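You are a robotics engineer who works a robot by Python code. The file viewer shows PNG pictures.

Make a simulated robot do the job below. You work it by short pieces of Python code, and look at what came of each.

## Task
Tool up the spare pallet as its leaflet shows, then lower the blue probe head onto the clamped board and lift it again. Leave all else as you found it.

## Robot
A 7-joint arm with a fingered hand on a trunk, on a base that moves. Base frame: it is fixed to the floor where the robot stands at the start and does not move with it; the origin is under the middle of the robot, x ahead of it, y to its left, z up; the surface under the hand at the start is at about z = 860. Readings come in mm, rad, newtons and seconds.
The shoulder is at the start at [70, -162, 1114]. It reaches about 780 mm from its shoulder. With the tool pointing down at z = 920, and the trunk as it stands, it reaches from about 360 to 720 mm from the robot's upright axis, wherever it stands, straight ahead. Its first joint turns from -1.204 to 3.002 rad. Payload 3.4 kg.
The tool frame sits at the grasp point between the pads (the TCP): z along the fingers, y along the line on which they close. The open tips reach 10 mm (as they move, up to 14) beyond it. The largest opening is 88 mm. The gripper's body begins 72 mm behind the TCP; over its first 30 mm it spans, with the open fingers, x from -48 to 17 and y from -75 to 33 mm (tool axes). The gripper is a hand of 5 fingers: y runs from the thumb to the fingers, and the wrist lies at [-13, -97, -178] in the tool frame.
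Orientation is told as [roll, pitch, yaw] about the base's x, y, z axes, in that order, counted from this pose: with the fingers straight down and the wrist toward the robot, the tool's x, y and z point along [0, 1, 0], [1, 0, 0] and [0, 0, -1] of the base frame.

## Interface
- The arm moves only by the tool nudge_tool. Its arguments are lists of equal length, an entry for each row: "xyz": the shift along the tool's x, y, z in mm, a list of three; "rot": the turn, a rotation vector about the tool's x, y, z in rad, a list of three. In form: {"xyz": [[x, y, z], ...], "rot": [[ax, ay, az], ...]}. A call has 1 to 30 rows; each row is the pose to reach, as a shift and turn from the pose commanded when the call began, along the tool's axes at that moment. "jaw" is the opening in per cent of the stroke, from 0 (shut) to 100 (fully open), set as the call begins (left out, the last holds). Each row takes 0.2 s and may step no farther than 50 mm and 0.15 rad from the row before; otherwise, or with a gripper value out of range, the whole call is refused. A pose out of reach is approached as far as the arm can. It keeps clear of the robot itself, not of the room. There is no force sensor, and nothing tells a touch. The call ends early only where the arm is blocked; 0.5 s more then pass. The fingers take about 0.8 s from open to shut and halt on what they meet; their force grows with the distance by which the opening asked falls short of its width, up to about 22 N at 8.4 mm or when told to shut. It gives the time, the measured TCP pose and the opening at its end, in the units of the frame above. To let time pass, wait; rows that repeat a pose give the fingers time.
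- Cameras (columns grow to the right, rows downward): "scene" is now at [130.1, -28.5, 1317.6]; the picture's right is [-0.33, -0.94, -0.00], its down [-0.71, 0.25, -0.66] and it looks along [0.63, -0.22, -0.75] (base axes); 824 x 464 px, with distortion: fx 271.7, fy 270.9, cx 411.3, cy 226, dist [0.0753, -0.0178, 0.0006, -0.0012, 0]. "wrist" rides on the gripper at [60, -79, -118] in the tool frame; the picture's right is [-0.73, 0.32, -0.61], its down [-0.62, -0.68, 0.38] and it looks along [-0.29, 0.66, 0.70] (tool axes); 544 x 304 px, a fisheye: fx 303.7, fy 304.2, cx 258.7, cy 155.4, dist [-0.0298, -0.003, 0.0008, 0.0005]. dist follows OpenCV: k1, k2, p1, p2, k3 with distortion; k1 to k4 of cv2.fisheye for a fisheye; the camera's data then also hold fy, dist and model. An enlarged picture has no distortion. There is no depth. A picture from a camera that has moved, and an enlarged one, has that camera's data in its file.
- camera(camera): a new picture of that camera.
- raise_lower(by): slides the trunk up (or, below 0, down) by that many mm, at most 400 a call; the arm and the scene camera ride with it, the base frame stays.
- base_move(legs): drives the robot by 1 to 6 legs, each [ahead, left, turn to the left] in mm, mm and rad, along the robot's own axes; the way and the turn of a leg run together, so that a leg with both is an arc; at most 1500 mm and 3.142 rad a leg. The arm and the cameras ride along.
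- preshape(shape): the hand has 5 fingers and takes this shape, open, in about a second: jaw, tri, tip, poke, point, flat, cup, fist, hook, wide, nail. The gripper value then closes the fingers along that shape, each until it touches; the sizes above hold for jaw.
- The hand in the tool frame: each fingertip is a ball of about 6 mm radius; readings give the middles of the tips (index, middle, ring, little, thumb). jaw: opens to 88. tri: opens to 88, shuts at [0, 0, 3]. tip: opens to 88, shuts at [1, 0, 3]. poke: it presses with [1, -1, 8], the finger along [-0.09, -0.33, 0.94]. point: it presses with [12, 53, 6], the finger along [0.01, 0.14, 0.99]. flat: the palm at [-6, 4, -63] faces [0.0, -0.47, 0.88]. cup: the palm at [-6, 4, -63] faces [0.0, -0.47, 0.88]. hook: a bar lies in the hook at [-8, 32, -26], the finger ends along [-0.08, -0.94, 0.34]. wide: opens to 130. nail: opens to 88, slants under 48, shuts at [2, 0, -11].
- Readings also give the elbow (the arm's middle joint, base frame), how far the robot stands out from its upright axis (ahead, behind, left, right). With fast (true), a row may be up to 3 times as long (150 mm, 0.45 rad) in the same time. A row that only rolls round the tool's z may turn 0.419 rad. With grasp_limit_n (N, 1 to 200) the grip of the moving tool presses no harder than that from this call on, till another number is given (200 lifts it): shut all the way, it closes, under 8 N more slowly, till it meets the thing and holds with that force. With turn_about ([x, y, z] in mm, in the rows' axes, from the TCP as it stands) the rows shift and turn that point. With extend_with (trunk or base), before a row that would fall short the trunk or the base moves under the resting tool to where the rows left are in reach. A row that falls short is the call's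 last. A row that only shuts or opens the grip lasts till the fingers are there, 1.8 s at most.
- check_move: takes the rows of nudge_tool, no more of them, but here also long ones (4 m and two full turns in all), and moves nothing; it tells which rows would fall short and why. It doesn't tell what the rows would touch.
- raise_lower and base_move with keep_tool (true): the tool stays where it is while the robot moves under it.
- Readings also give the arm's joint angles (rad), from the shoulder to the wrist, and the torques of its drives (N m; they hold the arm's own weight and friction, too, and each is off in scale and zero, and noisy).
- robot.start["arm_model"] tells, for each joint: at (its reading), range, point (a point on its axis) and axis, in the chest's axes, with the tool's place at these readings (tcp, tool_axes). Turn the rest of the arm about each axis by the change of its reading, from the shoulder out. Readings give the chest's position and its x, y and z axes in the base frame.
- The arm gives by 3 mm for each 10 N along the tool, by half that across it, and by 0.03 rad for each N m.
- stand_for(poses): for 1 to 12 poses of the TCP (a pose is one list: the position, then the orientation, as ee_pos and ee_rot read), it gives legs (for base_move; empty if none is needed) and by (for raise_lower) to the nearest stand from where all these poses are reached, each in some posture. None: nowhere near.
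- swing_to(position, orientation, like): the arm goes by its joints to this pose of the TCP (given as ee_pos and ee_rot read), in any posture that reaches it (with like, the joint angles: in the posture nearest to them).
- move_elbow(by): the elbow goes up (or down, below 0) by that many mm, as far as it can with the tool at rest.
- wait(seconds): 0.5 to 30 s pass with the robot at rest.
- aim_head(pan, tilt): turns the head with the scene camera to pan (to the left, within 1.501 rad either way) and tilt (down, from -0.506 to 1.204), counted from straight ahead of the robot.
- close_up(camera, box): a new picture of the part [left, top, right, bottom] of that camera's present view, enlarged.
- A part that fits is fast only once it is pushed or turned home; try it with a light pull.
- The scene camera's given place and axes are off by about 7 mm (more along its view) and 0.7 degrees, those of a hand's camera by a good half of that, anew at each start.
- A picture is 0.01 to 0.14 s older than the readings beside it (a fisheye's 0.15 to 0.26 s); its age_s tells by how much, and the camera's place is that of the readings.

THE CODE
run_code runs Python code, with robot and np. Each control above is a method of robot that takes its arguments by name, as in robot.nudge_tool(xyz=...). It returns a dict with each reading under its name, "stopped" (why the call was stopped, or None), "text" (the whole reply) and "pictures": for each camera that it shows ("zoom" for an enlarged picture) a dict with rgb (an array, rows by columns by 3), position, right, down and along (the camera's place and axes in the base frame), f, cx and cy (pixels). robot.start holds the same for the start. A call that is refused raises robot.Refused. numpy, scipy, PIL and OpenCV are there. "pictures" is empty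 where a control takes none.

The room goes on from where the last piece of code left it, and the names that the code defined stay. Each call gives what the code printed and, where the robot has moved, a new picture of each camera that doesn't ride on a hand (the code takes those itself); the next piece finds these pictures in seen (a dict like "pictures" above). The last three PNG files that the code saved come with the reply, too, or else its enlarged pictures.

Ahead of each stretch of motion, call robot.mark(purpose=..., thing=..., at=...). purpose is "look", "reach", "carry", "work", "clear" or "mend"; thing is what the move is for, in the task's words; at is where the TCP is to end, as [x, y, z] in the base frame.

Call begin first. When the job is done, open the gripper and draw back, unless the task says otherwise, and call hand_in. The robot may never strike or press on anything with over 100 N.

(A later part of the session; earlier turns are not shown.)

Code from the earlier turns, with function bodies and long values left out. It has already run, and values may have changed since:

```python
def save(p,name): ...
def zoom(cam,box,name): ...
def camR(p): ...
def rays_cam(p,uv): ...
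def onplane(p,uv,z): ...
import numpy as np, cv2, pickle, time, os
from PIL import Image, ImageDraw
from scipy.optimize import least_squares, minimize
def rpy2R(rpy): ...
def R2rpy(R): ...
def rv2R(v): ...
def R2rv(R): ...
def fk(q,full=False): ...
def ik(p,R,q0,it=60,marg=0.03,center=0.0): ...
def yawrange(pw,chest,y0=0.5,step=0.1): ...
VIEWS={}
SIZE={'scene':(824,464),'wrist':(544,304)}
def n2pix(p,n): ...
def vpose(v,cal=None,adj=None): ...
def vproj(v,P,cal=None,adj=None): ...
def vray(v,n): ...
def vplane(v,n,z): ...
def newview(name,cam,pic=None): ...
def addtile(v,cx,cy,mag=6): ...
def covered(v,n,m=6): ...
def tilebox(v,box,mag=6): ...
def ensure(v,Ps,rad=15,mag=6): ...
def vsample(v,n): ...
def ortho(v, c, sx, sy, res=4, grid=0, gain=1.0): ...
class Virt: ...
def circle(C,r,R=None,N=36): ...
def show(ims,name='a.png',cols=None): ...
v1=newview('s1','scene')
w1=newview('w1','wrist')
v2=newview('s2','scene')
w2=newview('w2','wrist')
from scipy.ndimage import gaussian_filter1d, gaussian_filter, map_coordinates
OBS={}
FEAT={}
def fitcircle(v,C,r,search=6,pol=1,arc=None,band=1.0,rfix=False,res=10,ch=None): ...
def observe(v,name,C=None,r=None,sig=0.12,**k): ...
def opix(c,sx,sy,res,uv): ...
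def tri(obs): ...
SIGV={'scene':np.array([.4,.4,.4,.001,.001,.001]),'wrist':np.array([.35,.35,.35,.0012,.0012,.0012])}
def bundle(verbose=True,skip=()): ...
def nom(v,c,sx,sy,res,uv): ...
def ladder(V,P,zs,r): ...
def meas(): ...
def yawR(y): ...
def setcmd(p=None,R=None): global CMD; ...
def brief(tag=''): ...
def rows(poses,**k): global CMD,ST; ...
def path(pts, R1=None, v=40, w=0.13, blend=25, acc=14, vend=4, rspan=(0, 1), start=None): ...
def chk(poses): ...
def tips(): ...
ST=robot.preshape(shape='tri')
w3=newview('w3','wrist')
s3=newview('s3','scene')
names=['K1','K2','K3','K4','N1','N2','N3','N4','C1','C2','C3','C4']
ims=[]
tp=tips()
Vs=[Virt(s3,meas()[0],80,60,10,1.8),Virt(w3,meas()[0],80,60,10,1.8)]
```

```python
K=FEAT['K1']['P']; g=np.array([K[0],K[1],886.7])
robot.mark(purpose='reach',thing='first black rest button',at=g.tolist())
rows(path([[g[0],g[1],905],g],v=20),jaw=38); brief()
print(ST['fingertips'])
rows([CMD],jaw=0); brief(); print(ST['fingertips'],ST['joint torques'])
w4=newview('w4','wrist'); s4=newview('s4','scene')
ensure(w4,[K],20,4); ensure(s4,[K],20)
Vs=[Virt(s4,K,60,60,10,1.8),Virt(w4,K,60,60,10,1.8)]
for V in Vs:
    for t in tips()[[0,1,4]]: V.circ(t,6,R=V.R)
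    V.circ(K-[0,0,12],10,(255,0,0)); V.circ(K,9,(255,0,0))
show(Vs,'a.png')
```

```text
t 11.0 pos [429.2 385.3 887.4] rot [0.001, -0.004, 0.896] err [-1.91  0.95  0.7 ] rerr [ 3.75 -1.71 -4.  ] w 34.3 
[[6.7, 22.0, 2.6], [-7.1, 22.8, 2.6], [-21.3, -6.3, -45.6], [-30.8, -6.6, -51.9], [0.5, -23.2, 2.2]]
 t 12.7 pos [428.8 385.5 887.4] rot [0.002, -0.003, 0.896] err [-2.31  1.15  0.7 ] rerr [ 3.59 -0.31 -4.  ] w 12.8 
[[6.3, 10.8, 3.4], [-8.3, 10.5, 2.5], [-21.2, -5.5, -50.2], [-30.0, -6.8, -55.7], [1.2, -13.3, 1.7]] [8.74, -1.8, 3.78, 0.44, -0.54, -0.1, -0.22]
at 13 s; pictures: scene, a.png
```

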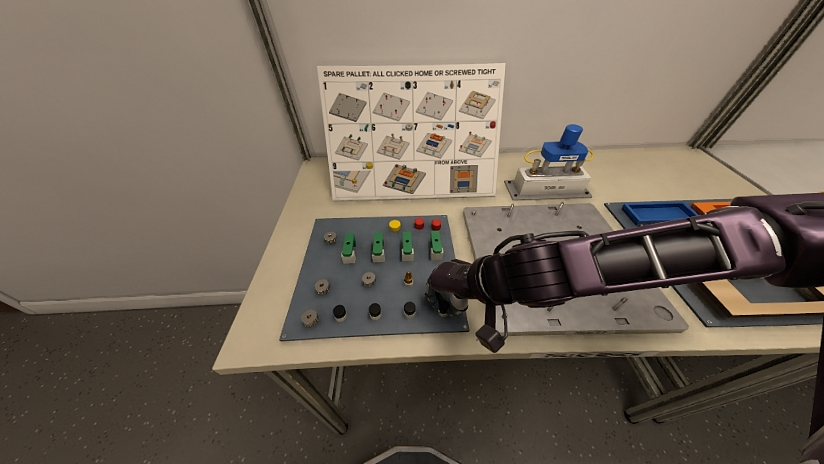

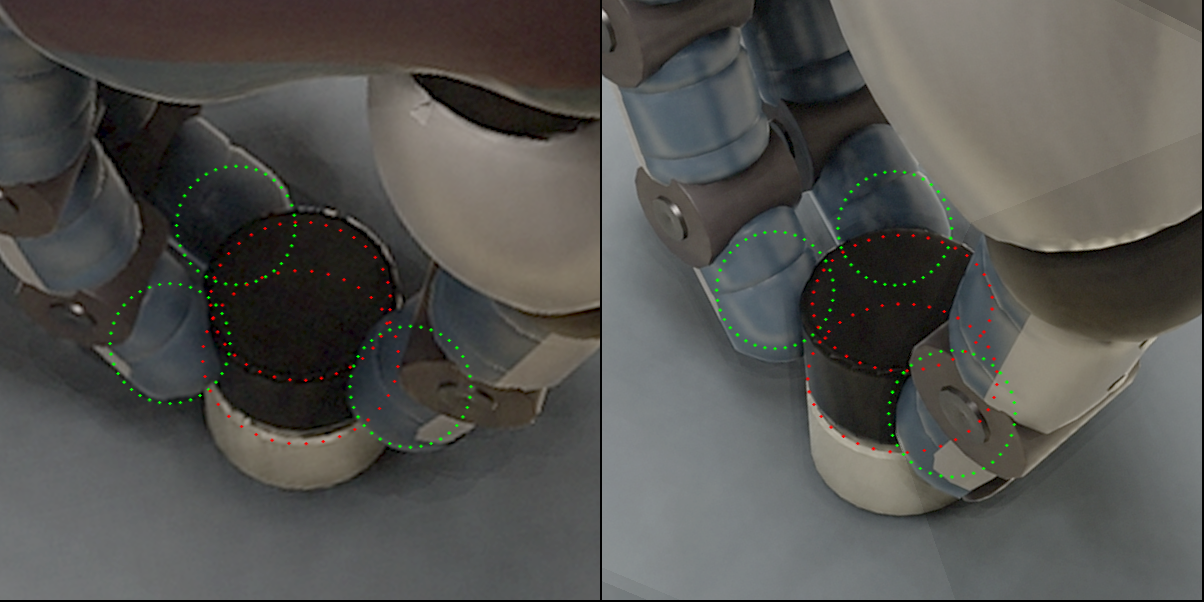

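```python
lib6=r'''
def visible(v,P,m=8):
    n=vproj(v,P); uv=n2pix(v['pic'],n)[0]; W,H=SIZE[v['cam']]
    return m<uv[0]<W-m and m<uv[1]<H-m and np.abs(n).max()<1.9
def solveview(v):
    ob=[(FEAT[k[1]]['P'],o) for k,o in OBS.items() if k[0]==v['name']]
    if not ob: return
    P=np.array([p for p,o in ob]); N=np.array([o['n'] for p,o in ob]); sg=np.array([o['sig'] for p,o in ob])
    dd=np.c_[N,np.ones(len(N))]; dd/=np.linalg.norm(dd,axis=1,keepdims=True)
    def f(a):
        o,R=vpose(v,adj=a); return np.r_[(np.cross((P-o)@R,dd)/sg[:,None]).ravel(),a/SIGV[v['cam']]]
    s=least_squares(f,v['adj'],x_scale=SIGV[v['cam']],loss='soft_l1',f_scale=2.5); v['adj']=s.x
    r=np.linalg.norm(s.fun[:-6].reshape(-1,3),axis=1)*sg
    print(v['name'],'adj',s.x*[1,1,1,1e3,1e3,1e3],'res',dict(zip([k[1] for k in OBS if k[0]==v['name']],r.round(2).tolist())))
def register(v,names,search=2.5,mag=None,maxerr=0.08):
    ims=[]; mag=mag or (6 if v['cam']=='scene' else 4)
    for n in names:
        F=FEAT[n]
        if not visible(v,F['P']): continue
        r=F['r']; ensure(v,[F['P']],r+2,mag)
        im=observe(v,n,r=r,search=search,sig=F.get('sig',0.12)); o=OBS[(v['name'],n)]
        rr=o['ra']*np.linalg.norm(o['c']-vpose(v)[0])
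        if o['err']>F.get('maxerr',maxerr) or abs(rr-r)>F.get('rtol',0.22):
            del OBS[(v['name'],n)]; cv2.line(im,(0,0),(159,159),(255,0,0),1)
        ims.append(im)
    solveview(v); return ims
def truetool(v):
    # the tool's pose as a registered wrist view tells it
    p=np.array(v['st']['ee_pos'],float); R=rpy2R(v['st']['ee_rot']); a=v['adj']; Ra=rv2R(a[3:])
    return v['pos']+a[:3]+Ra@(p-v['pos']),Ra@R
'''
exec(lib6)
for n,F in FEAT.items():
    if n[0]=='K': F.update(r=9.1,sig=0.3,maxerr=0.13,rtol=0.35)
    if n[0]=='N': F.update(r=3.45,sig=0.3,maxerr=0.12,rtol=0.3)
    if n[0]=='C': F.update(r=3.75)
    if n in('RBL','RFL','RBR','RFR'): F['r']=5.38
    if n in('PL','PR'): F['r']=4.28
FEAT['TAG'].update(r=13.25,sig=0.25)
ims=register(w4,['K2','K3','N1','N3','C3','C4'])+register(s4,['K2','K3','N1','C3','C4','RFR','TAG'])
print(truetool(w4)[0],truetool(w3)[0],w3['st']['ee_pos'],w4['st']['ee_pos'])
for v in (w1,w2,w3,w4):
    R=rpy2R(v['st']['ee_rot']); print(R.T@(v['pos']-v['st']['ee_pos']),R2rv(R.T@v['R'])*1000)
print([ (v['pos'],R2rv(v['R']@v2['R'].T)*1e3,v['st']['chest position']) for v in (v2,s3,s4)])
show(ims,'a.png',7)
Vs=[Virt(s4,K,60,60,10,1.8),Virt(w4,K,60,60,10,1.8)]
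for V in Vs:
    for t in tips()[[0,1,4]]: V.circ(t,6,R=V.R)
    V.circ(K-[0,0,12],10,(255,0,0)); V.circ(K,9,(255,0,0))
show(Vs,'b.png')
```

```text
w4 adj [ 0.26 -0.13  0.23  0.37 -0.93 -1.05] res {'N1': 0.07, 'C4': 0.03}
s4 adj [ 0.01  0.03  0.03  0.29 -0.27  0.13] res {'K2': 0.12, 'K3': 0.15, 'N1': 0.08, 'C3': 0.0, 'C4': 0.03, 'TAG': 0.04}
[429.2  385.31 887.73] [432.55 384.46 930.43] [432.5, 384.4, 930.1] [428.8, 385.5, 887.4]
[  58.62  -79.66 -119.  ] [-685.63  797.03 2377.47]
[  59.6   -79.46 -120.96] [-684.94  798.77 2376.51]
[  60.59  -78.67 -118.72] [-686.14  795.69 2377.23]
[  59.08  -78.48 -118.52] [-687.12  792.97 2377.22]
[(array([ 197.8,  435.7, 1321.5]), array([0., 0., 0.]), [61.4, 435.9, 1113.6]), (array([ 197.5,  434.5, 1322.2]), array([ 0.87, -0.18, -0.13]), [61.5, 435.7, 1115.1]), (array([ 197.3,  434.7, 1323. ]), array([ 0.75, -0.32, -0.13]), [60.3, 435.0, 1115.4])]
at 13 s; pictures: a.png, b.png
```

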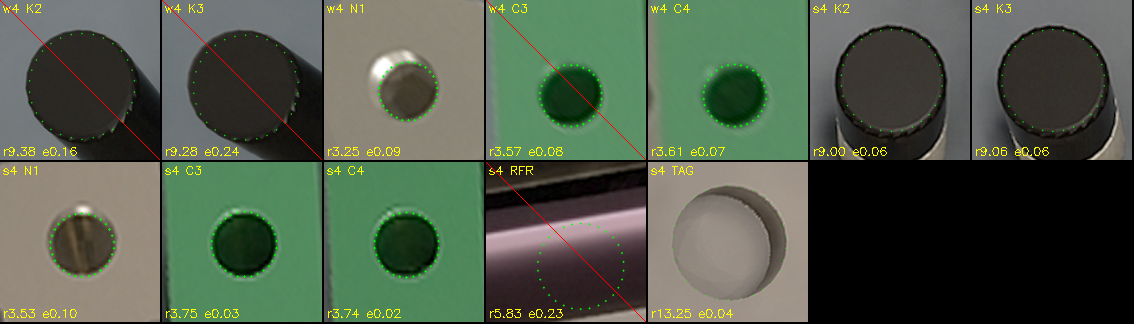

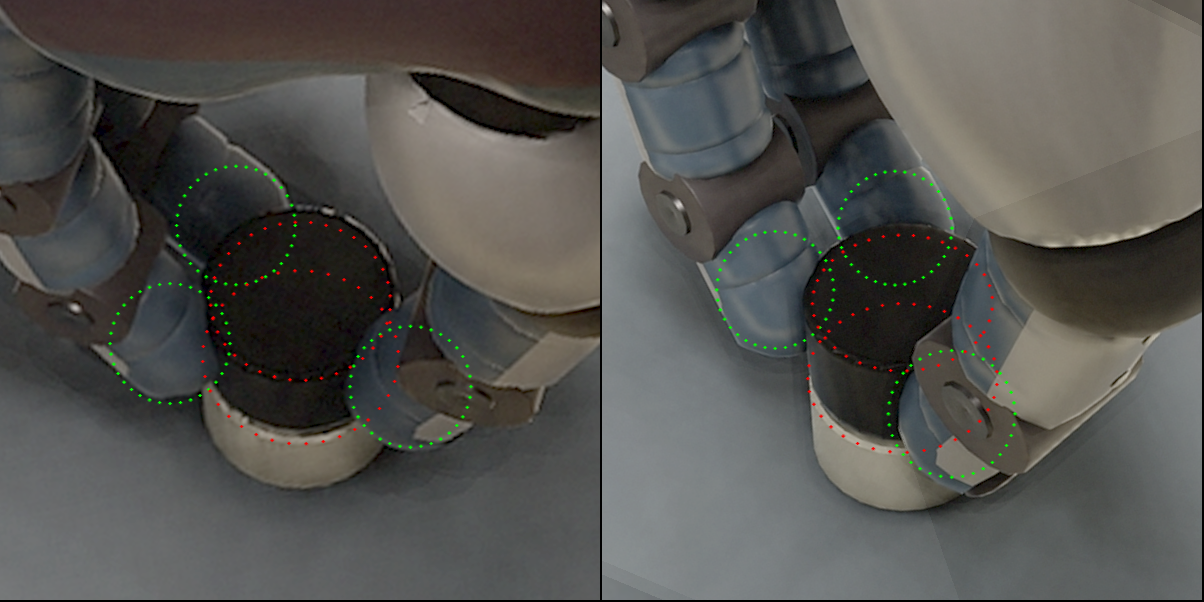

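```python
Vs=[Virt(v,K-[0,0,8],40,40,12,2.0) for v in (s3,s4,w3,w4)]
for V in Vs:
    V.circ(K-[0,0,12],10,(255,0,0)); V.circ(K,9,(255,0,0)); V.circ(K-[0,0,22.5],10,(0,255,255))
show(Vs,'b.png',2)
print([ (v['name'],fk(np.array(v['st']['joint angles']))[0]+v['st']['chest position']) for v in (w3,w4)])
```

```text
[('w3', array([432.56, 386.7 , 931.78])), ('w4', array([428.8 , 387.18, 888.06]))]
at 13 s; pictures: b.png
```

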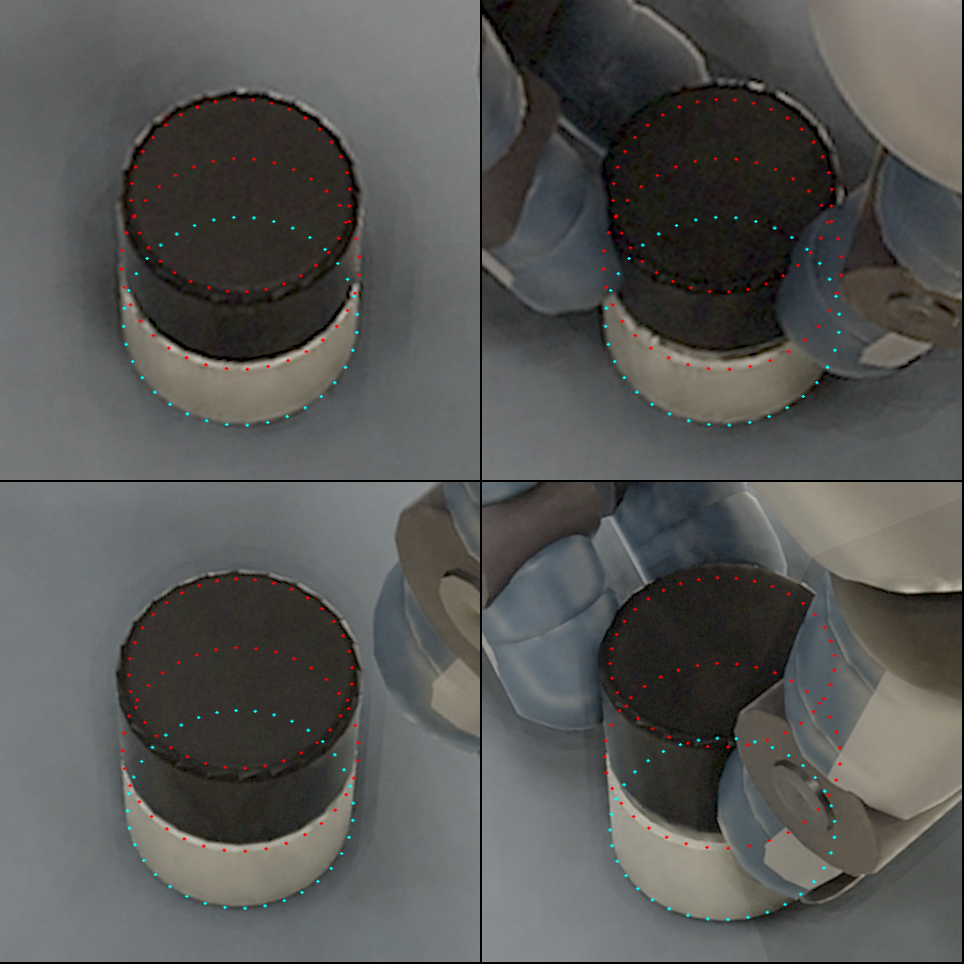

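```python
ZP=FEAT['RFL']['P'][2]
pv1={'SFLs':(324,739),'SFRs':(647,726),'SBLs':(296,50),'GF':(131,831),'GB':(104,125)}
pw1={'SFLs':(314,773),'SFRs':(654,759),'SBLs':(280,46),'GF':(110,838),'GB':(74,111),'SBRs':(621,33)}
for n in pv1:
    P=tri([(v1,nom(v1,[565,150,860],380,380,2.6,pv1[n])),(w1,nom(w1,[565,150,860],380,380,2.6,pw1[n]))]); FEAT[n]=dict(P=P,r=2,grp='pallet'); print(n,P)
FEAT['SBRs']=dict(P=vplane(w1,nom(w1,[565,150,860],380,380,2.6,pw1['SBRs']),FEAT['SBLs']['P'][2])[0],r=2,grp='pallet'); print(FEAT['SBRs'])
Vs=[]
for n in ['SFLs','SBLs','GF']:
    P=FEAT[n]['P']
    for v in (v1,v2,w1): Vs.append(ladder(Virt(v,[P[0],P[1],(P[2]+ZP)/2],30,50,9,1.3),P,np.arange(874.5,925,5),6))
show(Vs,'a.png',5)
show([ortho(v2,[552,155,ZP],330,330,3,20)],'b.png')
```

```text
SFLs [433.16 204.27 910.02]
SFRs [437.54  93.84 911.57]
SBLs [664.45 214.57 913.18]
GF [418.   283.44 883.66]
GB [696.23 305.5  865.47]
{'P': array([669.55, 105.23, 913.18]), 'r': 2, 'grp': 'pallet'}
at 13 s; pictures: a.png, b.png
```

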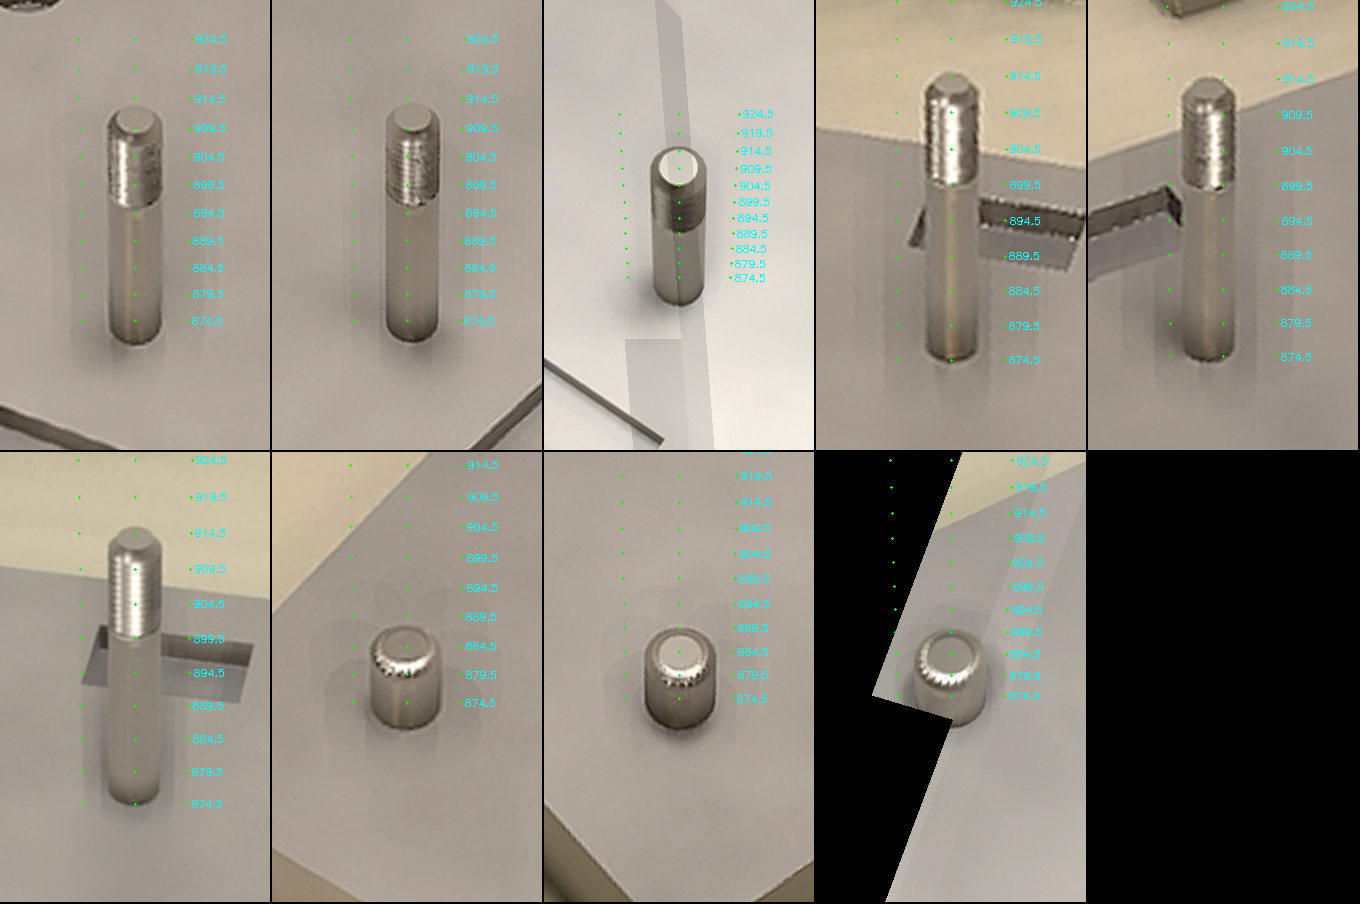

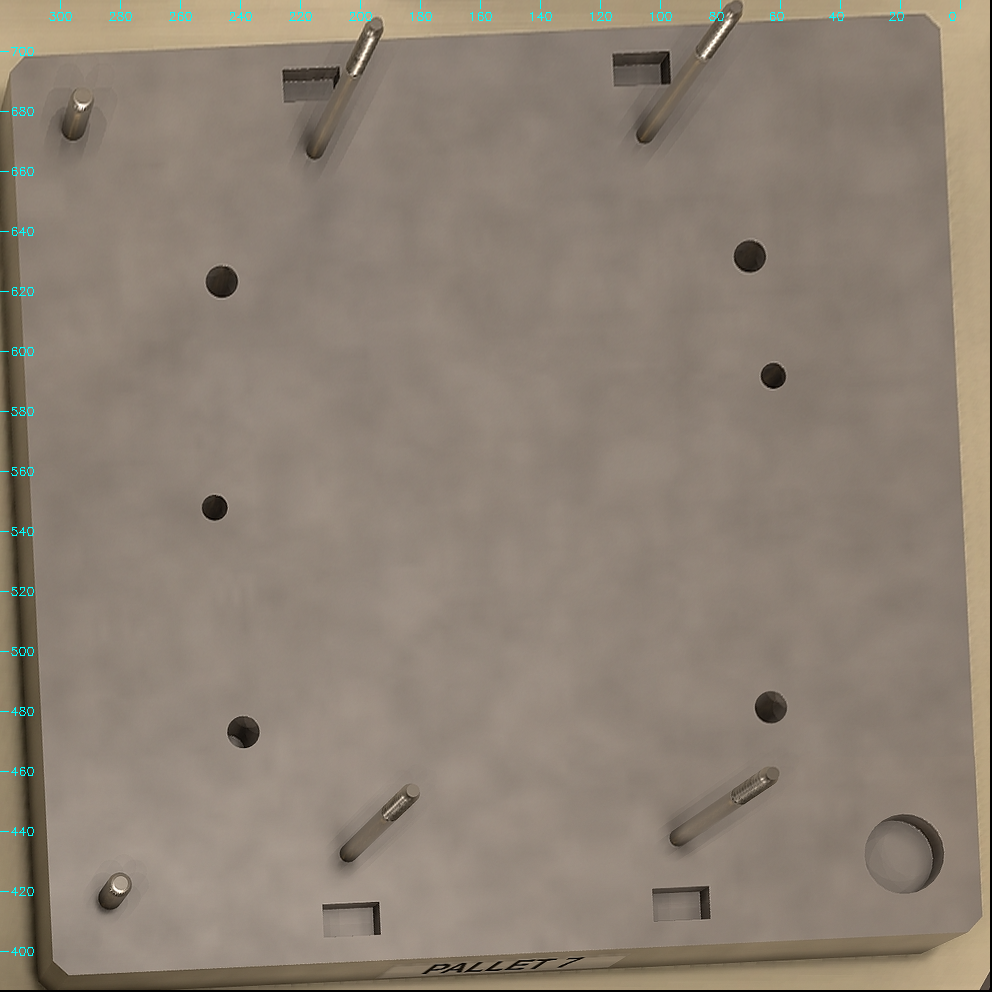

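```python
lib7=r'''
MOUNT=[]
def camtool():
    # tool pose from the wrist camera's given pose
    p=robot.camera(camera='wrist')['pictures']['wrist']; return p
def mount():
    A=np.array(MOUNT); return A[:,:3].mean(0),rv2R(A[:,3:].mean(0))
def addmount(pic):
    p,R=meas(); MOUNT.append(np.r_[R.T@(pic['position']-p),R2rv(R.T@camR(pic))])
def toolof(v,adj=True):
    mp,mR=MNT; a=v['adj'] if adj else np.zeros(6)
    R=rv2R(a[3:])@v['R']@mR.T; return v['pos']+a[:3]-R@mp,R
NV=[10]
def look(scene=True):
    NV[0]+=1; w=newview('w%d'%NV[0],'wrist'); addmount(w['pic']); w['cmd']=CMD
    p,R=toolof(w); print(w['name'],'tool',p,'err',p-CMD[0],'rerr',R2rv(R@CMD[1].T)*1e3)
    return (w,newview('s%d'%NV[0],'scene')) if scene else w
'''
exec(lib7)
for v in (w1,w2,w3,w4):
    R=rpy2R(v['st']['ee_rot']); MOUNT.append(np.r_[R.T@(v['pos']-v['st']['ee_pos']),R2rv(R.T@v['R'])])
MNT=(np.array([59.7,-79.1,-118.5]),mount()[1])
print(toolof(w3)[0],toolof(w4)[0])
H=FEAT['RBL']['P']; c=CMD[0]
tgt=np.array([H[0],H[1],904.5])
robot.mark(purpose='carry',thing='first black rest button to the back left hole',at=[H[0],H[1],887])
ps=[(c+[0,0,5],CMD[1]),(c+[0,0,13],CMD[1])]
ps+=path([[c[0],c[1],940],[H[0],H[1],935],tgt],start=ps[-1],blend=30)
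print(len(ps)); rows(ps); brief(); print(ST['fingertips'])
w,s=look()
ensure(w,[H+[0,0,12]],22,4); ensure(s,[H+[0,0,12]],22)
ims=register(w,['RBL','GB'][:1])+register(s,['RBL','RFL','C1','C2','C3','N1'])
show(ims,'b.png')
Vs=[Virt(v,H+[0,0,14],50,60,11,1.8) for v in (s,w)]
show(Vs,'a.png')
Image.fromarray(w['pic']['rgb']).resize((1088,608),Image.LANCZOS).save('w.png')
```

```text
[432.12 385.3  930.64] [430.07 385.07 887.68]
13
 t 16.5 pos [622.8 247.1 905.2] rot [0.001, -0.004, 0.896] err [-0.46  0.86  0.7 ] rerr [ 3.75 -1.71 -4.  ] w 11.7 
[[7.7, 8.9, 3.2], [-7.8, 10.7, 2.7], [-21.2, -4.1, -55.0], [-30.8, -3.7, -59.1], [1.2, -13.3, 1.7]]
w11 tool [623.67 248.29 906.4 ] err [0.42 2.05 1.9 ] rerr [ 4.56 -1.98 -4.21]
w11 adj [-0.28 -0.66 -0.3  -1.11  0.84 -0.52] res {'RBL': 0.08}
s11 adj [ 0.04  0.09  0.01  0.36 -0.01  0.12] res {'RBL': 0.01, 'RFL': 0.01, 'C1': 0.02, 'C2': 0.03, 'C3': 0.01, 'N1': 0.1}
at 17 s; pictures: scene, b.png, a.png, w.png
```

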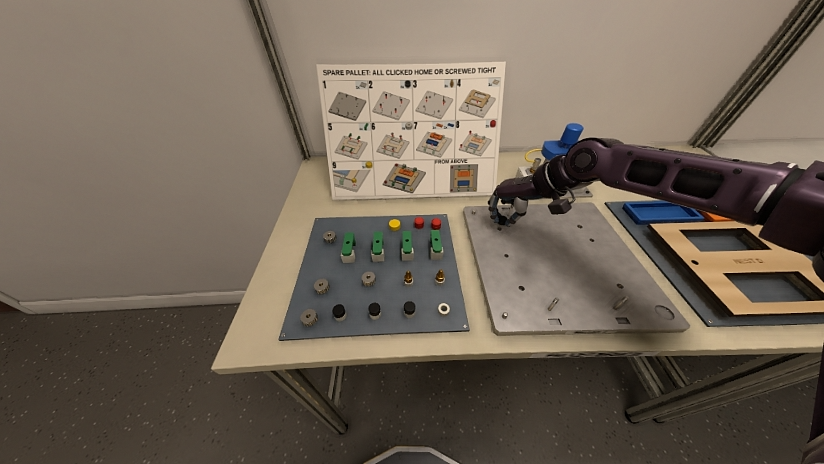

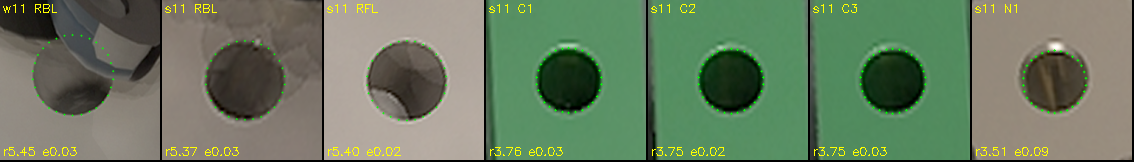

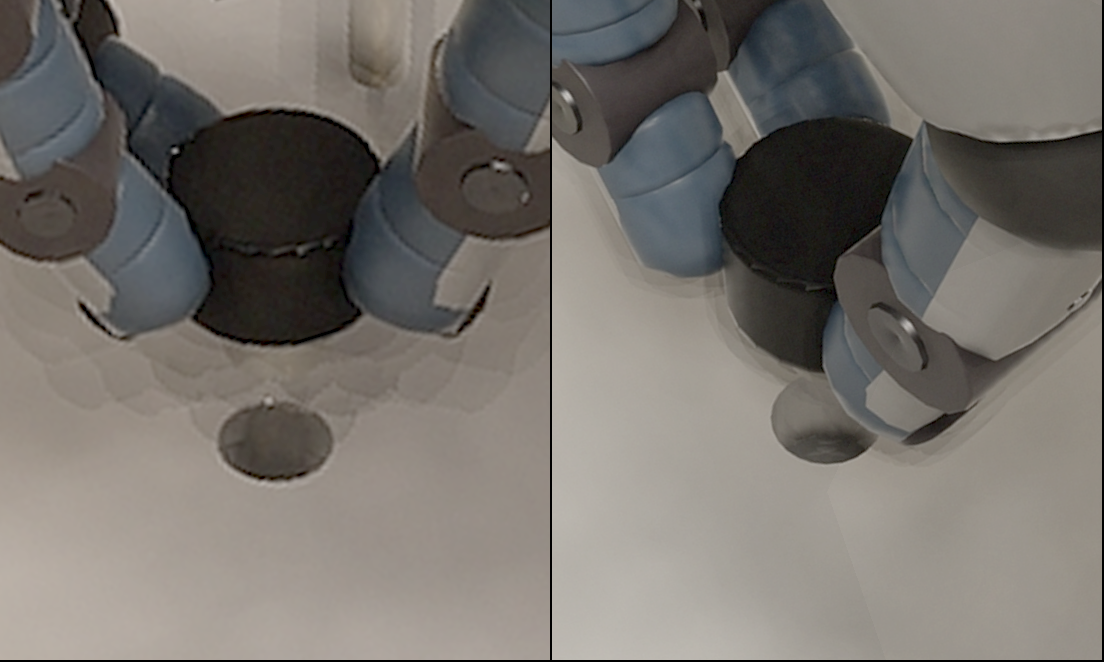

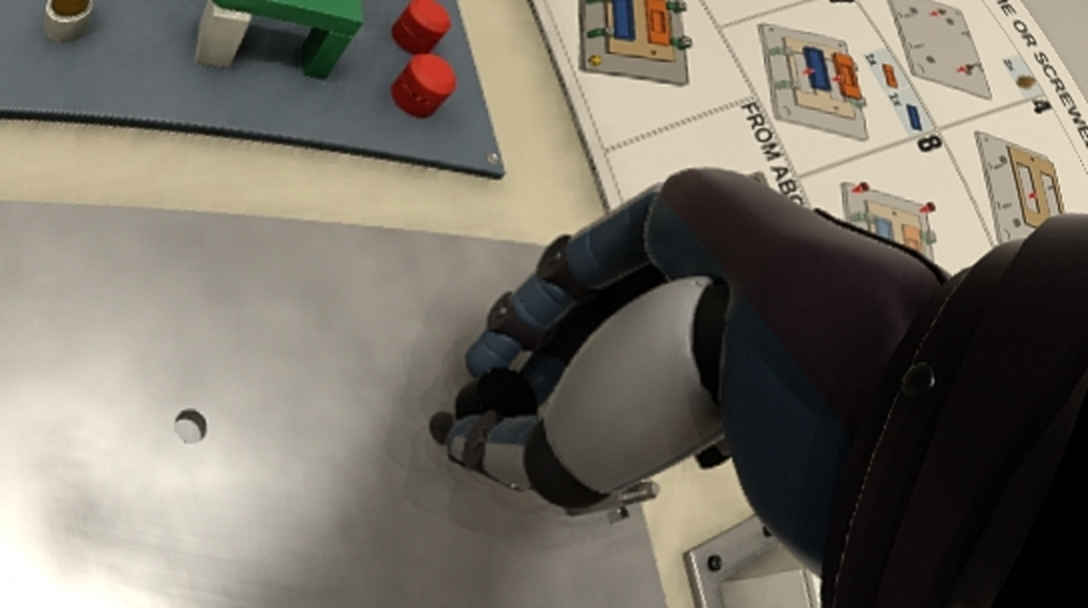

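```python
lib8=r'''
from scipy.spatial import ConvexHull
def axisR(a):
    a=np.array(a,float); a/=np.linalg.norm(a); x=np.cross([0,1,0],a); x/=np.linalg.norm(x); return np.stack([x,np.cross(a,x),a],1)
def revpts(c,a,prof,N=90):
    R=axisR(a); return np.concatenate([circle(np.array(c)+R[:,2]*h,r,R,N) for r,h in prof])
def hull2(V,P):
    u=V.pix(P); h=ConvexHull(u); return u[h.vertices],h.equations
def silsamples(V,P,step=5):
    u,_=hull2(V,P); u=np.r_[u,u[:1]]; s=np.r_[0,np.cumsum(np.linalg.norm(np.diff(u,axis=0),axis=1))]
    t=np.arange(0,s[-1],step); f=lambda t:np.c_[np.interp(t%s[-1],s,u[:,0]),np.interp(t%s[-1],s,u[:,1])]
    q=f(t); d=f(t+2)-f(t-2); n=np.c_[d[:,1],-d[:,0]]; n/=np.linalg.norm(n,axis=1,keepdims=True)
    if ((q-q.mean(0))*n).sum()<0: n=-n
    return q,n
def edges(V,q,n,band,score,accept=None):
    # strongest drop of the part's score along each outward normal
    im=gaussian_filter(V.raw.astype(float),(1.2,1.2,0)); t=np.arange(-band,band+.1,.5)
    X=q[:,None]+n[:,None]*t[None,:,None]
    smp=lambda X:np.stack([map_coordinates(im[...,c],[X[...,1],X[...,0]],order=1,mode='nearest') for c in range(3)],-1)
    e=-np.gradient(score(smp(X)),axis=1); k=e.argmax(1); E=q+n*t[k][:,None]; st=e.max(1)
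    ok=(k>0)&(k<len(t)-1)&(st>0)
    if accept is not None: ok&=accept(smp(E-n*5),smp(E+n*5))
    return E[ok],st[ok]
def fitrev(Vs,c,a,profs,score,accept=None,bands=(1.6,0.9,0.5),tilt_sig=0.08,mask=None,csig=3.0,draw=True):
    x=np.r_[c,a[0]/a[2],a[1]/a[2]]; x0=x.copy(); x0[3:]=0
    for b in bands:
        Es=[]
        for i,V in enumerate(Vs):
            res=V.f/np.linalg.norm(x[:3]-V.o); hs=[hull2(V,revpts(x[:3],[x[3],x[4],1],p))[1] for p in profs]
            for j,p in enumerate(profs):
                q,n=silsamples(V,revpts(x[:3],[x[3],x[4],1],p)); keep=np.ones(len(q),bool)
                for jj,h in enumerate(hs):
                    if jj!=j: keep&=(q@h[:,:2].T+h[:,2]).max(1)>0.6*res
                E,st=edges(V,q[keep],n[keep],b*res,score,accept)
                if mask is not None and len(E): E=E[mask(i,E)]
                if len(E): Es.append((V,p,E,res))
        def f(x):
            out=[]
            for V,p,E,res in Es:
                h=hull2(V,revpts(x[:3],[x[3],x[4],1],p))[1]; out.append((E@h[:,:2].T+h[:,2]).max(1)/res/0.15)
            return np.r_[np.concatenate(out),(x[3:]-x0[3:])/tilt_sig,(x[:3]-x0[:3])/csig]
        s=least_squares(f,x,loss='cauchy',f_scale=max(1,b*1.5),x_scale=[1,1,1,.1,.1],diff_step=None,max_nfev=40); x=s.x
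    sd=np.sqrt(np.diag(np.linalg.inv(s.jac.T@s.jac)))*2
    a=np.array([x[3],x[4],1]); a/=np.linalg.norm(a)
    if draw:
        for V,p,E,res in Es:
            for e in E: cv2.circle(V.im,(int(round(e[0])),int(round(e[1]))),1,(255,0,0),-1)
        for V in Vs:
            for p in profs:
                for e in silsamples(V,revpts(x[:3],a,p),12)[0]: cv2.circle(V.im,(int(round(e[0])),int(round(e[1]))),1,(0,255,0),-1)
    print('fit c',x[:3],'tilt mrad',x[3:]*1e3,'sd',sd*[1,1,1,1e3,1e3],'med res %.2f'%(np.median(np.abs(s.fun[:-5]))*.15))
    return x[:3],a
'''
exec(lib8)
REST=[[(9,12),(10,11),(10,1),(9,0)]]
dark=lambda c:-np.sqrt(c.mean(-1)+5)
acc_rest=lambda i,o:(i.mean(-1)<75)&(o.mean(-1)>i.mean(-1)+12)
Vs=[Virt(v,H+[0,0,20],40,44,14,1.8) for v in (s,w)]
c,a=fitrev(Vs,toolof(w)[0]-[0,0,12],[0,0,1],REST,dark,acc_rest,bands=(2.5,1.2,.6))
for V in Vs: V.circ(c-a*9,5,(0,255,255),axisR(a)); V.circ(H,5.38,(255,255,0))
V2=[Virt(v,H+[0,0,10],24,24,22,1) for v in (s,w)]
for V in V2:
    g=V.raw.astype(float); lo,hi=np.percentile(g,30),np.percentile(g,99); V.im=np.clip((g-lo)/(hi-lo)*255,0,255).astype(np.uint8)
show(Vs+V2,'a.png',2)
```

```text
fit c [624.41 245.62 893.97] tilt mrad [-25.74  -7.56] sd [ 0.21  0.13  0.14 23.17 19.88] med res 0.11
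at 17 s; pictures: a.png
```

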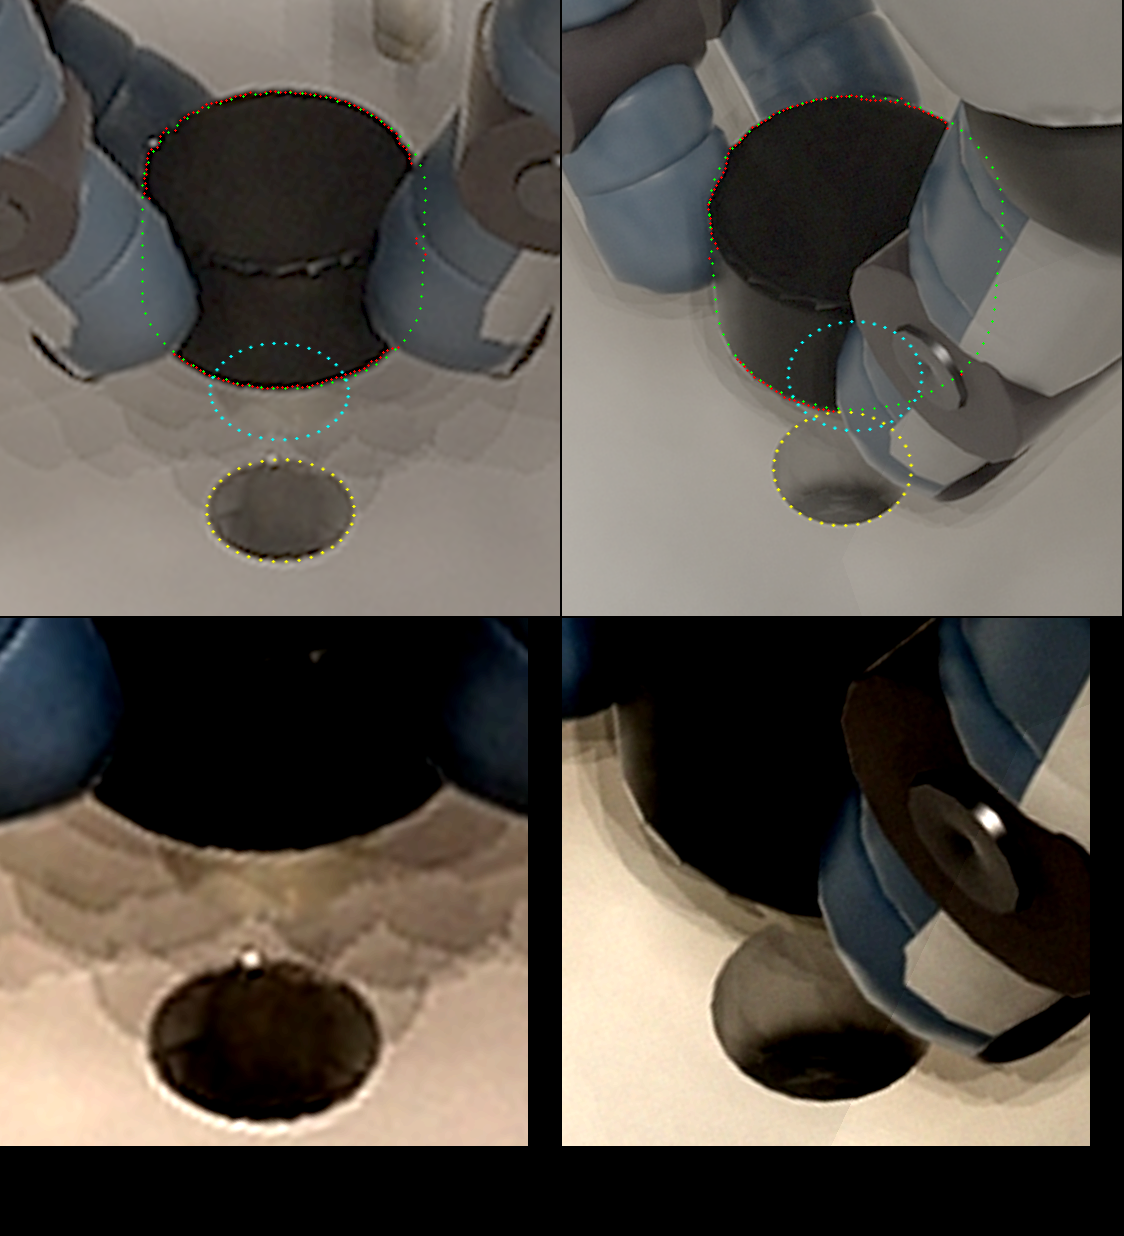

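```python
register(w,['PL']); bundle(False)
H=FEAT['RBL']['P']; ZP=H[2]; print(H)
def fitrest(w,s,H,c0=None,name='a.png'):
    c0=toolof(w)[0]-[0,0,12] if c0 is None else c0
    for v in (w,s): ensure(v,[c0+[0,0,2]],17,4 if v is w else 6)
    Vs=[Virt(v,c0,40,44,14,1.8) for v in (s,w)]
    c,a=fitrev(Vs,c0,[0,0,1],REST,dark,acc_rest,bands=(2.5,1.2,.6),tilt_sig=0.05)
    for V in Vs: V.circ(c-a*8,5,(0,255,255),axisR(a),18); V.circ(H,5.38,(255,255,0),N=18)
    show(Vs,name); p,R=toolof(w); print('in tool',R.T@(c-p),'tip-hole',c-a*8-H); return c,a
c,a=fitrest(w,s,H)
d=H+[0,0,2.0]-(c-a*8)
rows(path([CMD[0]+d*[1,1,.5],CMD[0]+d],v=6)); brief()
w,s=look(); register(w,['RBL','PL']); register(s,['RFL','PL','C1','C2','C3'])
c,a=fitrest(w,s,H)
```

```text
w11 adj [-0.08 -0.61 -0.52 -1.11  0.77 -0.57] res {'RBL': 0.12, 'PL': 0.07}
cost 16.3 scene [-3.78 -1.46  4.38 -1.26 -7.53 -6.69] [0.78 1.9  1.95 1.07 1.1  1.1 ]
wrist [-0.5   6.88 -5.43 -1.16  0.13 -4.75] [1.62 1.08 1.86 1.48 1.57 1.46]
[623.05 246.34 874.49]
fit c [624.32 245.64 893.86] tilt mrad [-24.26  -1.03] sd [ 0.21  0.13  0.14 21.65 19.79] med res 0.11
in tool [-2.11 -1.34 12.15] tip-hole [ 1.46 -0.69 11.38]
 t 17.6 pos [621.  248.4 895. ] rot [0.001, -0.003, 0.896] err [-0.8   1.47 -0.12] rerr [ 2.97 -1.09 -4.  ] w 11.7 
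w12 tool [620.58 249.38 895.24] err [-1.22  2.45  0.12] rerr [ 3.66 -0.52 -3.19]
w12 adj [ 0.89 -0.68 -0.01 -0.93 -1.09 -0.41] res {'PL': 0.1}
s12 adj [-0.03  0.07  0.03  0.09  0.05  0.16] res {'RFL': 0.01, 'PL': 0.02, 'C1': 0.01, 'C2': 0.05, 'C3': 0.02}
fit c [622.53 246.13 883.22] tilt mrad [-24.47   2.28] sd [ 0.16  0.12  0.12 16.14 17.27] med res 0.08
in tool [-2.24 -1.35 12.09] tip-hole [-0.32 -0.23  0.73]
at 18 s; pictures: scene, a.png
```

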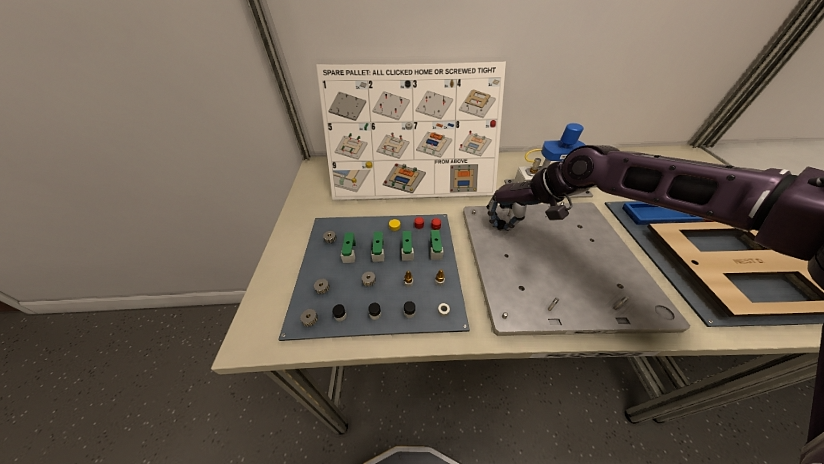

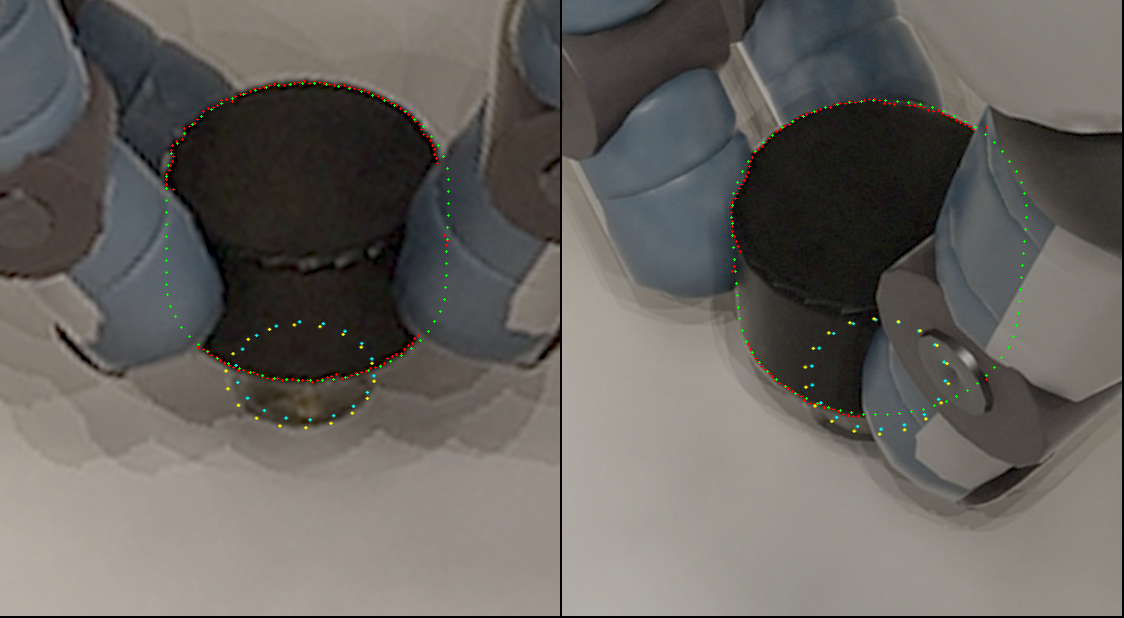

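```python
def wrench(st):
    q=np.array(st['joint angles']); p,R,P,A=fk(q,True); J=np.r_[np.cross(A,p-P).T/1000,A.T]
    return J
tq0=np.array(ST['joint torques'])
robot.mark(purpose='work',thing='first black rest button: press home',at=[H[0],H[1],886])
c0=CMD[0]+[0.3,0.2,0]
rows([(c0-[0,0,z],CMD[1]) for z in (1.5,4,7,10,12)]); brief(); print(ST['fingertips'])
J=wrench(ST); print('F',np.linalg.lstsq(J[:3].T,np.array(ST['joint torques'])-tq0,rcond=None)[0])
w,s=look(); register(w,['PL']); register(s,['RFL','PL','C1','C2','C3'])
c,a=fitrest(w,s,H); print('head bottom over pallet',c[2]-ZP)
```

```text
t 19.2 pos [621.8 247.8 885. ] rot [0.001, -0.004, 0.894] err [-0.3   0.67  1.88] rerr [ 3.75 -1.71 -6.  ] w 11.8 
[[6.6, 9.6, 2.9], [-7.8, 10.7, 2.7], [-21.2, -4.1, -55.0], [-30.8, -3.7, -59.1], [0.2, -12.8, 2.7]]
F [-0.67 -0.36 -4.6 ]
w13 tool [620.12 249.94 887.99] err [-1.98  2.81  4.87] rerr [ 4.43 -3.99 -4.55]
w13 adj [ 0.71 -1.04 -0.06 -1.14 -0.88 -0.43] res {'PL': 0.1}
s13 adj [-0.04  0.07  0.08  0.1  -0.01  0.12] res {'RFL': 0.01, 'PL': 0.02, 'C1': 0.01, 'C2': 0.03, 'C3': 0.01}
fit c [623.68 247.03 874.83] tilt mrad [-153.26  -88.52] sd [ 0.19  0.17  0.14 26.46 23.91] med res 0.09
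in tool [-3.17  0.32 13.17] tip-hole [ 1.83  1.39 -7.53]
head bottom over pallet 0.34626929314765675
at 19 s; pictures: scene, a.png
```

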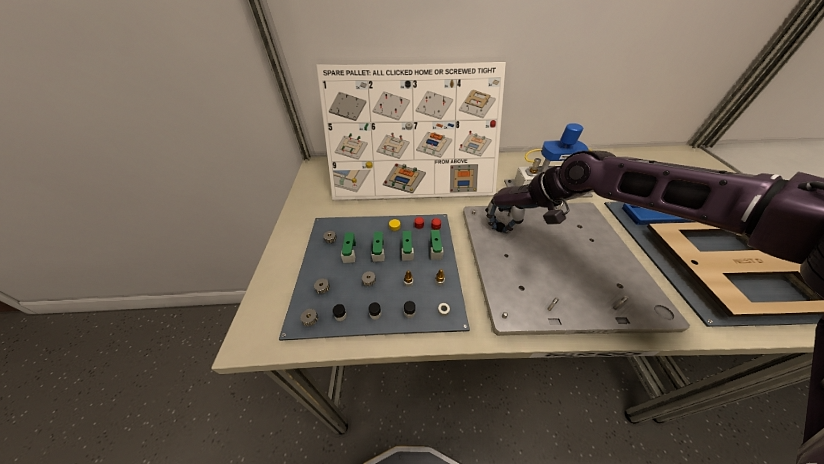

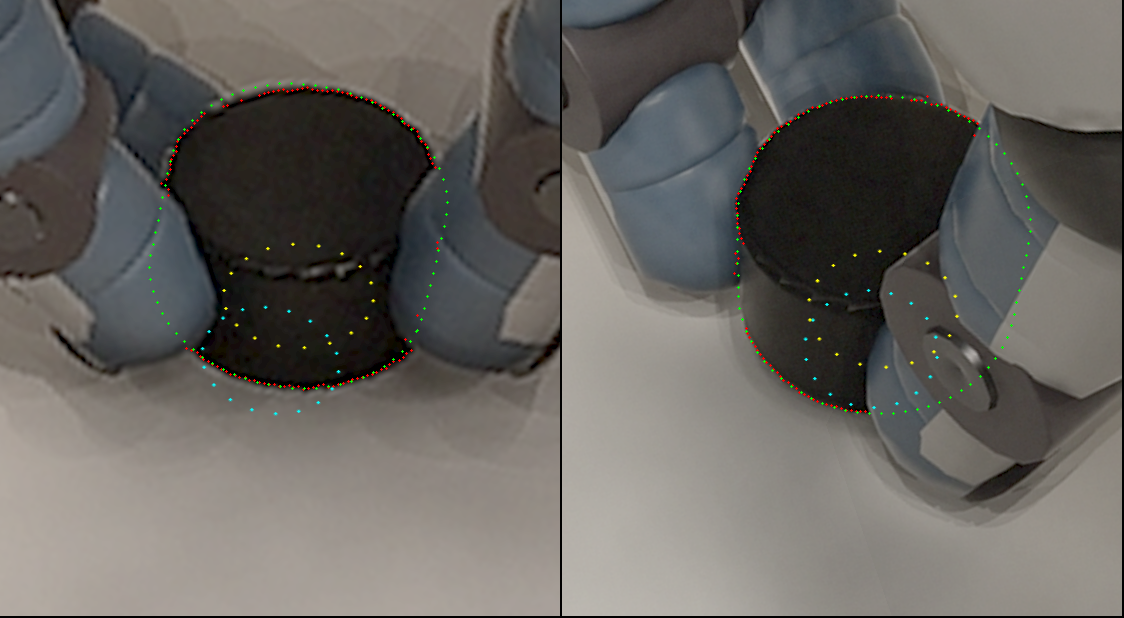

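```python
def seat(v,H,profs,score,accept,z0=0.5,name='a.png',size=(40,44),mid=6,ret=False,mask=None,bands=(1.6,.8,.5)):
    # height of a turned part standing on the axis of H, from one view
    c0=np.array(H,float)+[0,0,z0]; ensure(v,[c0+[0,0,mid]],17,6 if v['cam']=='scene' else 4)
    V=Virt(v,c0+[0,0,mid],*size,14,1.8); res=14; x=np.zeros(2); rt=V.R[:,0]
    C=lambda x:c0+[0,0,x[0]]+rt*x[1]
    for b in bands:
        Es=[]; hs=[hull2(V,revpts(C(x),[0,0,1],p))[1] for p in profs]
        for j,p in enumerate(profs):
            q,n=silsamples(V,revpts(C(x),[0,0,1],p)); keep=np.ones(len(q),bool)
            for jj,h in enumerate(hs):
                if jj!=j: keep&=(q@h[:,:2].T+h[:,2]).max(1)>0.6*res
            E,st=edges(V,q[keep],n[keep],b*res,score,accept)
            if mask is not None and len(E): E=E[mask(E)]
            if len(E): Es.append((p,E))
        def f(x):
            o=[]
            for p,E in Es:
                h=hull2(V,revpts(C(x),[0,0,1],p))[1]; o.append((E@h[:,:2].T+h[:,2]).max(1)/res/.15)
            return np.concatenate(o)
        x=least_squares(f,x+1e-3,loss='cauchy',f_scale=max(1,b*1.5)).x
    for p,E in Es:
        for e in E: cv2.circle(V.im,(int(round(e[0])),int(round(e[1]))),1,(255,0,0),-1)
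        for e in silsamples(V,revpts(C(x),[0,0,1],p),12)[0]: cv2.circle(V.im,(int(round(e[0])),int(round(e[1]))),1,(0,255,0),-1)
    print(v['name'],'height over H %.2f  sideways %.2f'%(z0+x[0],x[1]))
    if name: show([V],name)
    return V
seat(s,H,REST,dark,acc_rest)
print(w['pos'],[robot.camera(camera='wrist')['pictures']['wrist']['position'] for i in range(2)])
for n in ('w11','w12','w13'):
    v=VIEWS[n]; st=v['st']; cR=np.array(st['chest axes']).T
    print(n,st['ee_pos'],toolof(v,False)[0],cR@fk(np.array(st['joint angles']))[0]+st['chest position'],st['chest position'],v['cmd'][0])
```

```text
s13 height over H -0.33  sideways 0.22
[ 523.6  225.  1006. ] [array([ 523.6,  225. , 1006. ]), array([ 523.6,  225. , 1006. ])]
w11 [622.8, 247.1, 905.2] [623.67 248.29 906.4 ] [622.72 248.65 907.57] [61.7, 434.6, 1113.3] [623.26 246.24 904.5 ]
w12 [621.0, 248.4, 895.0] [620.58 249.38 895.24] [620.39 248.99 895.73] [61.8, 434.7, 1113.3] [621.8  246.93 895.12]
w13 [621.8, 247.8, 885.0] [620.12 249.94 887.99] [620.14 248.44 888.  ] [60.5, 434.5, 1113.7] [622.1  247.13 883.12]
at 19 s; pictures: a.png
```

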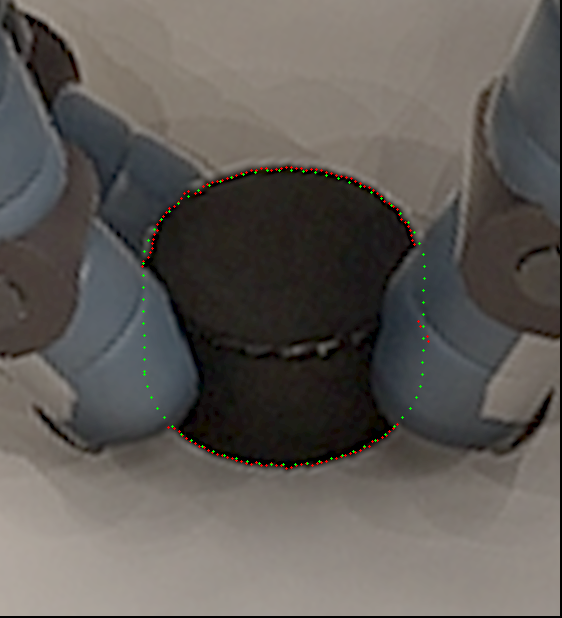

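```python
robot.mark(purpose='work',thing='first black rest button: light pull check',at=[H[0],H[1],888])
c0=CMD[0].copy()
rows([(c0+[0,0,z],CMD[1]) for z in (3,5.8)]); brief(); print(ST['fingertips'],ST['joint torques'],tq0)
w,s=look(); register(s,['RFL','PL','C1','C2','C3'])
seat(s,H,REST,dark,acc_rest);
```

```text
t 20.1 pos [621.5 249.  889.7] rot [0.002, -0.003, 0.896] err [-0.6   1.87  0.78] rerr [ 3.59 -0.31 -4.  ] w 11.1 
[[6.1, 9.1, 3.4], [-6.4, 12.3, 2.6], [-21.2, -4.1, -55.0], [-30.8, -3.7, -59.1], [-0.6, -13.6, 2.0]] [12.43, -0.86, 4.24, -0.24, -0.06, 0.34, -0.17] [11.77 -2.02  4.64 -0.22  0.12  0.26 -0.2 ]
w14 tool [620.05 249.8  889.38] err [-2.05  2.68  0.46] rerr [ 3.65  0.09 -5.02]
s14 adj [-0.04  0.08  0.07  0.1   0.01  0.21] res {'RFL': 0.02, 'PL': 0.02, 'C1': 0.01, 'C2': 0.04, 'C3': 0.02}
s14 height over H 2.28  sideways -0.83
at 20 s; pictures: scene, a.png
```

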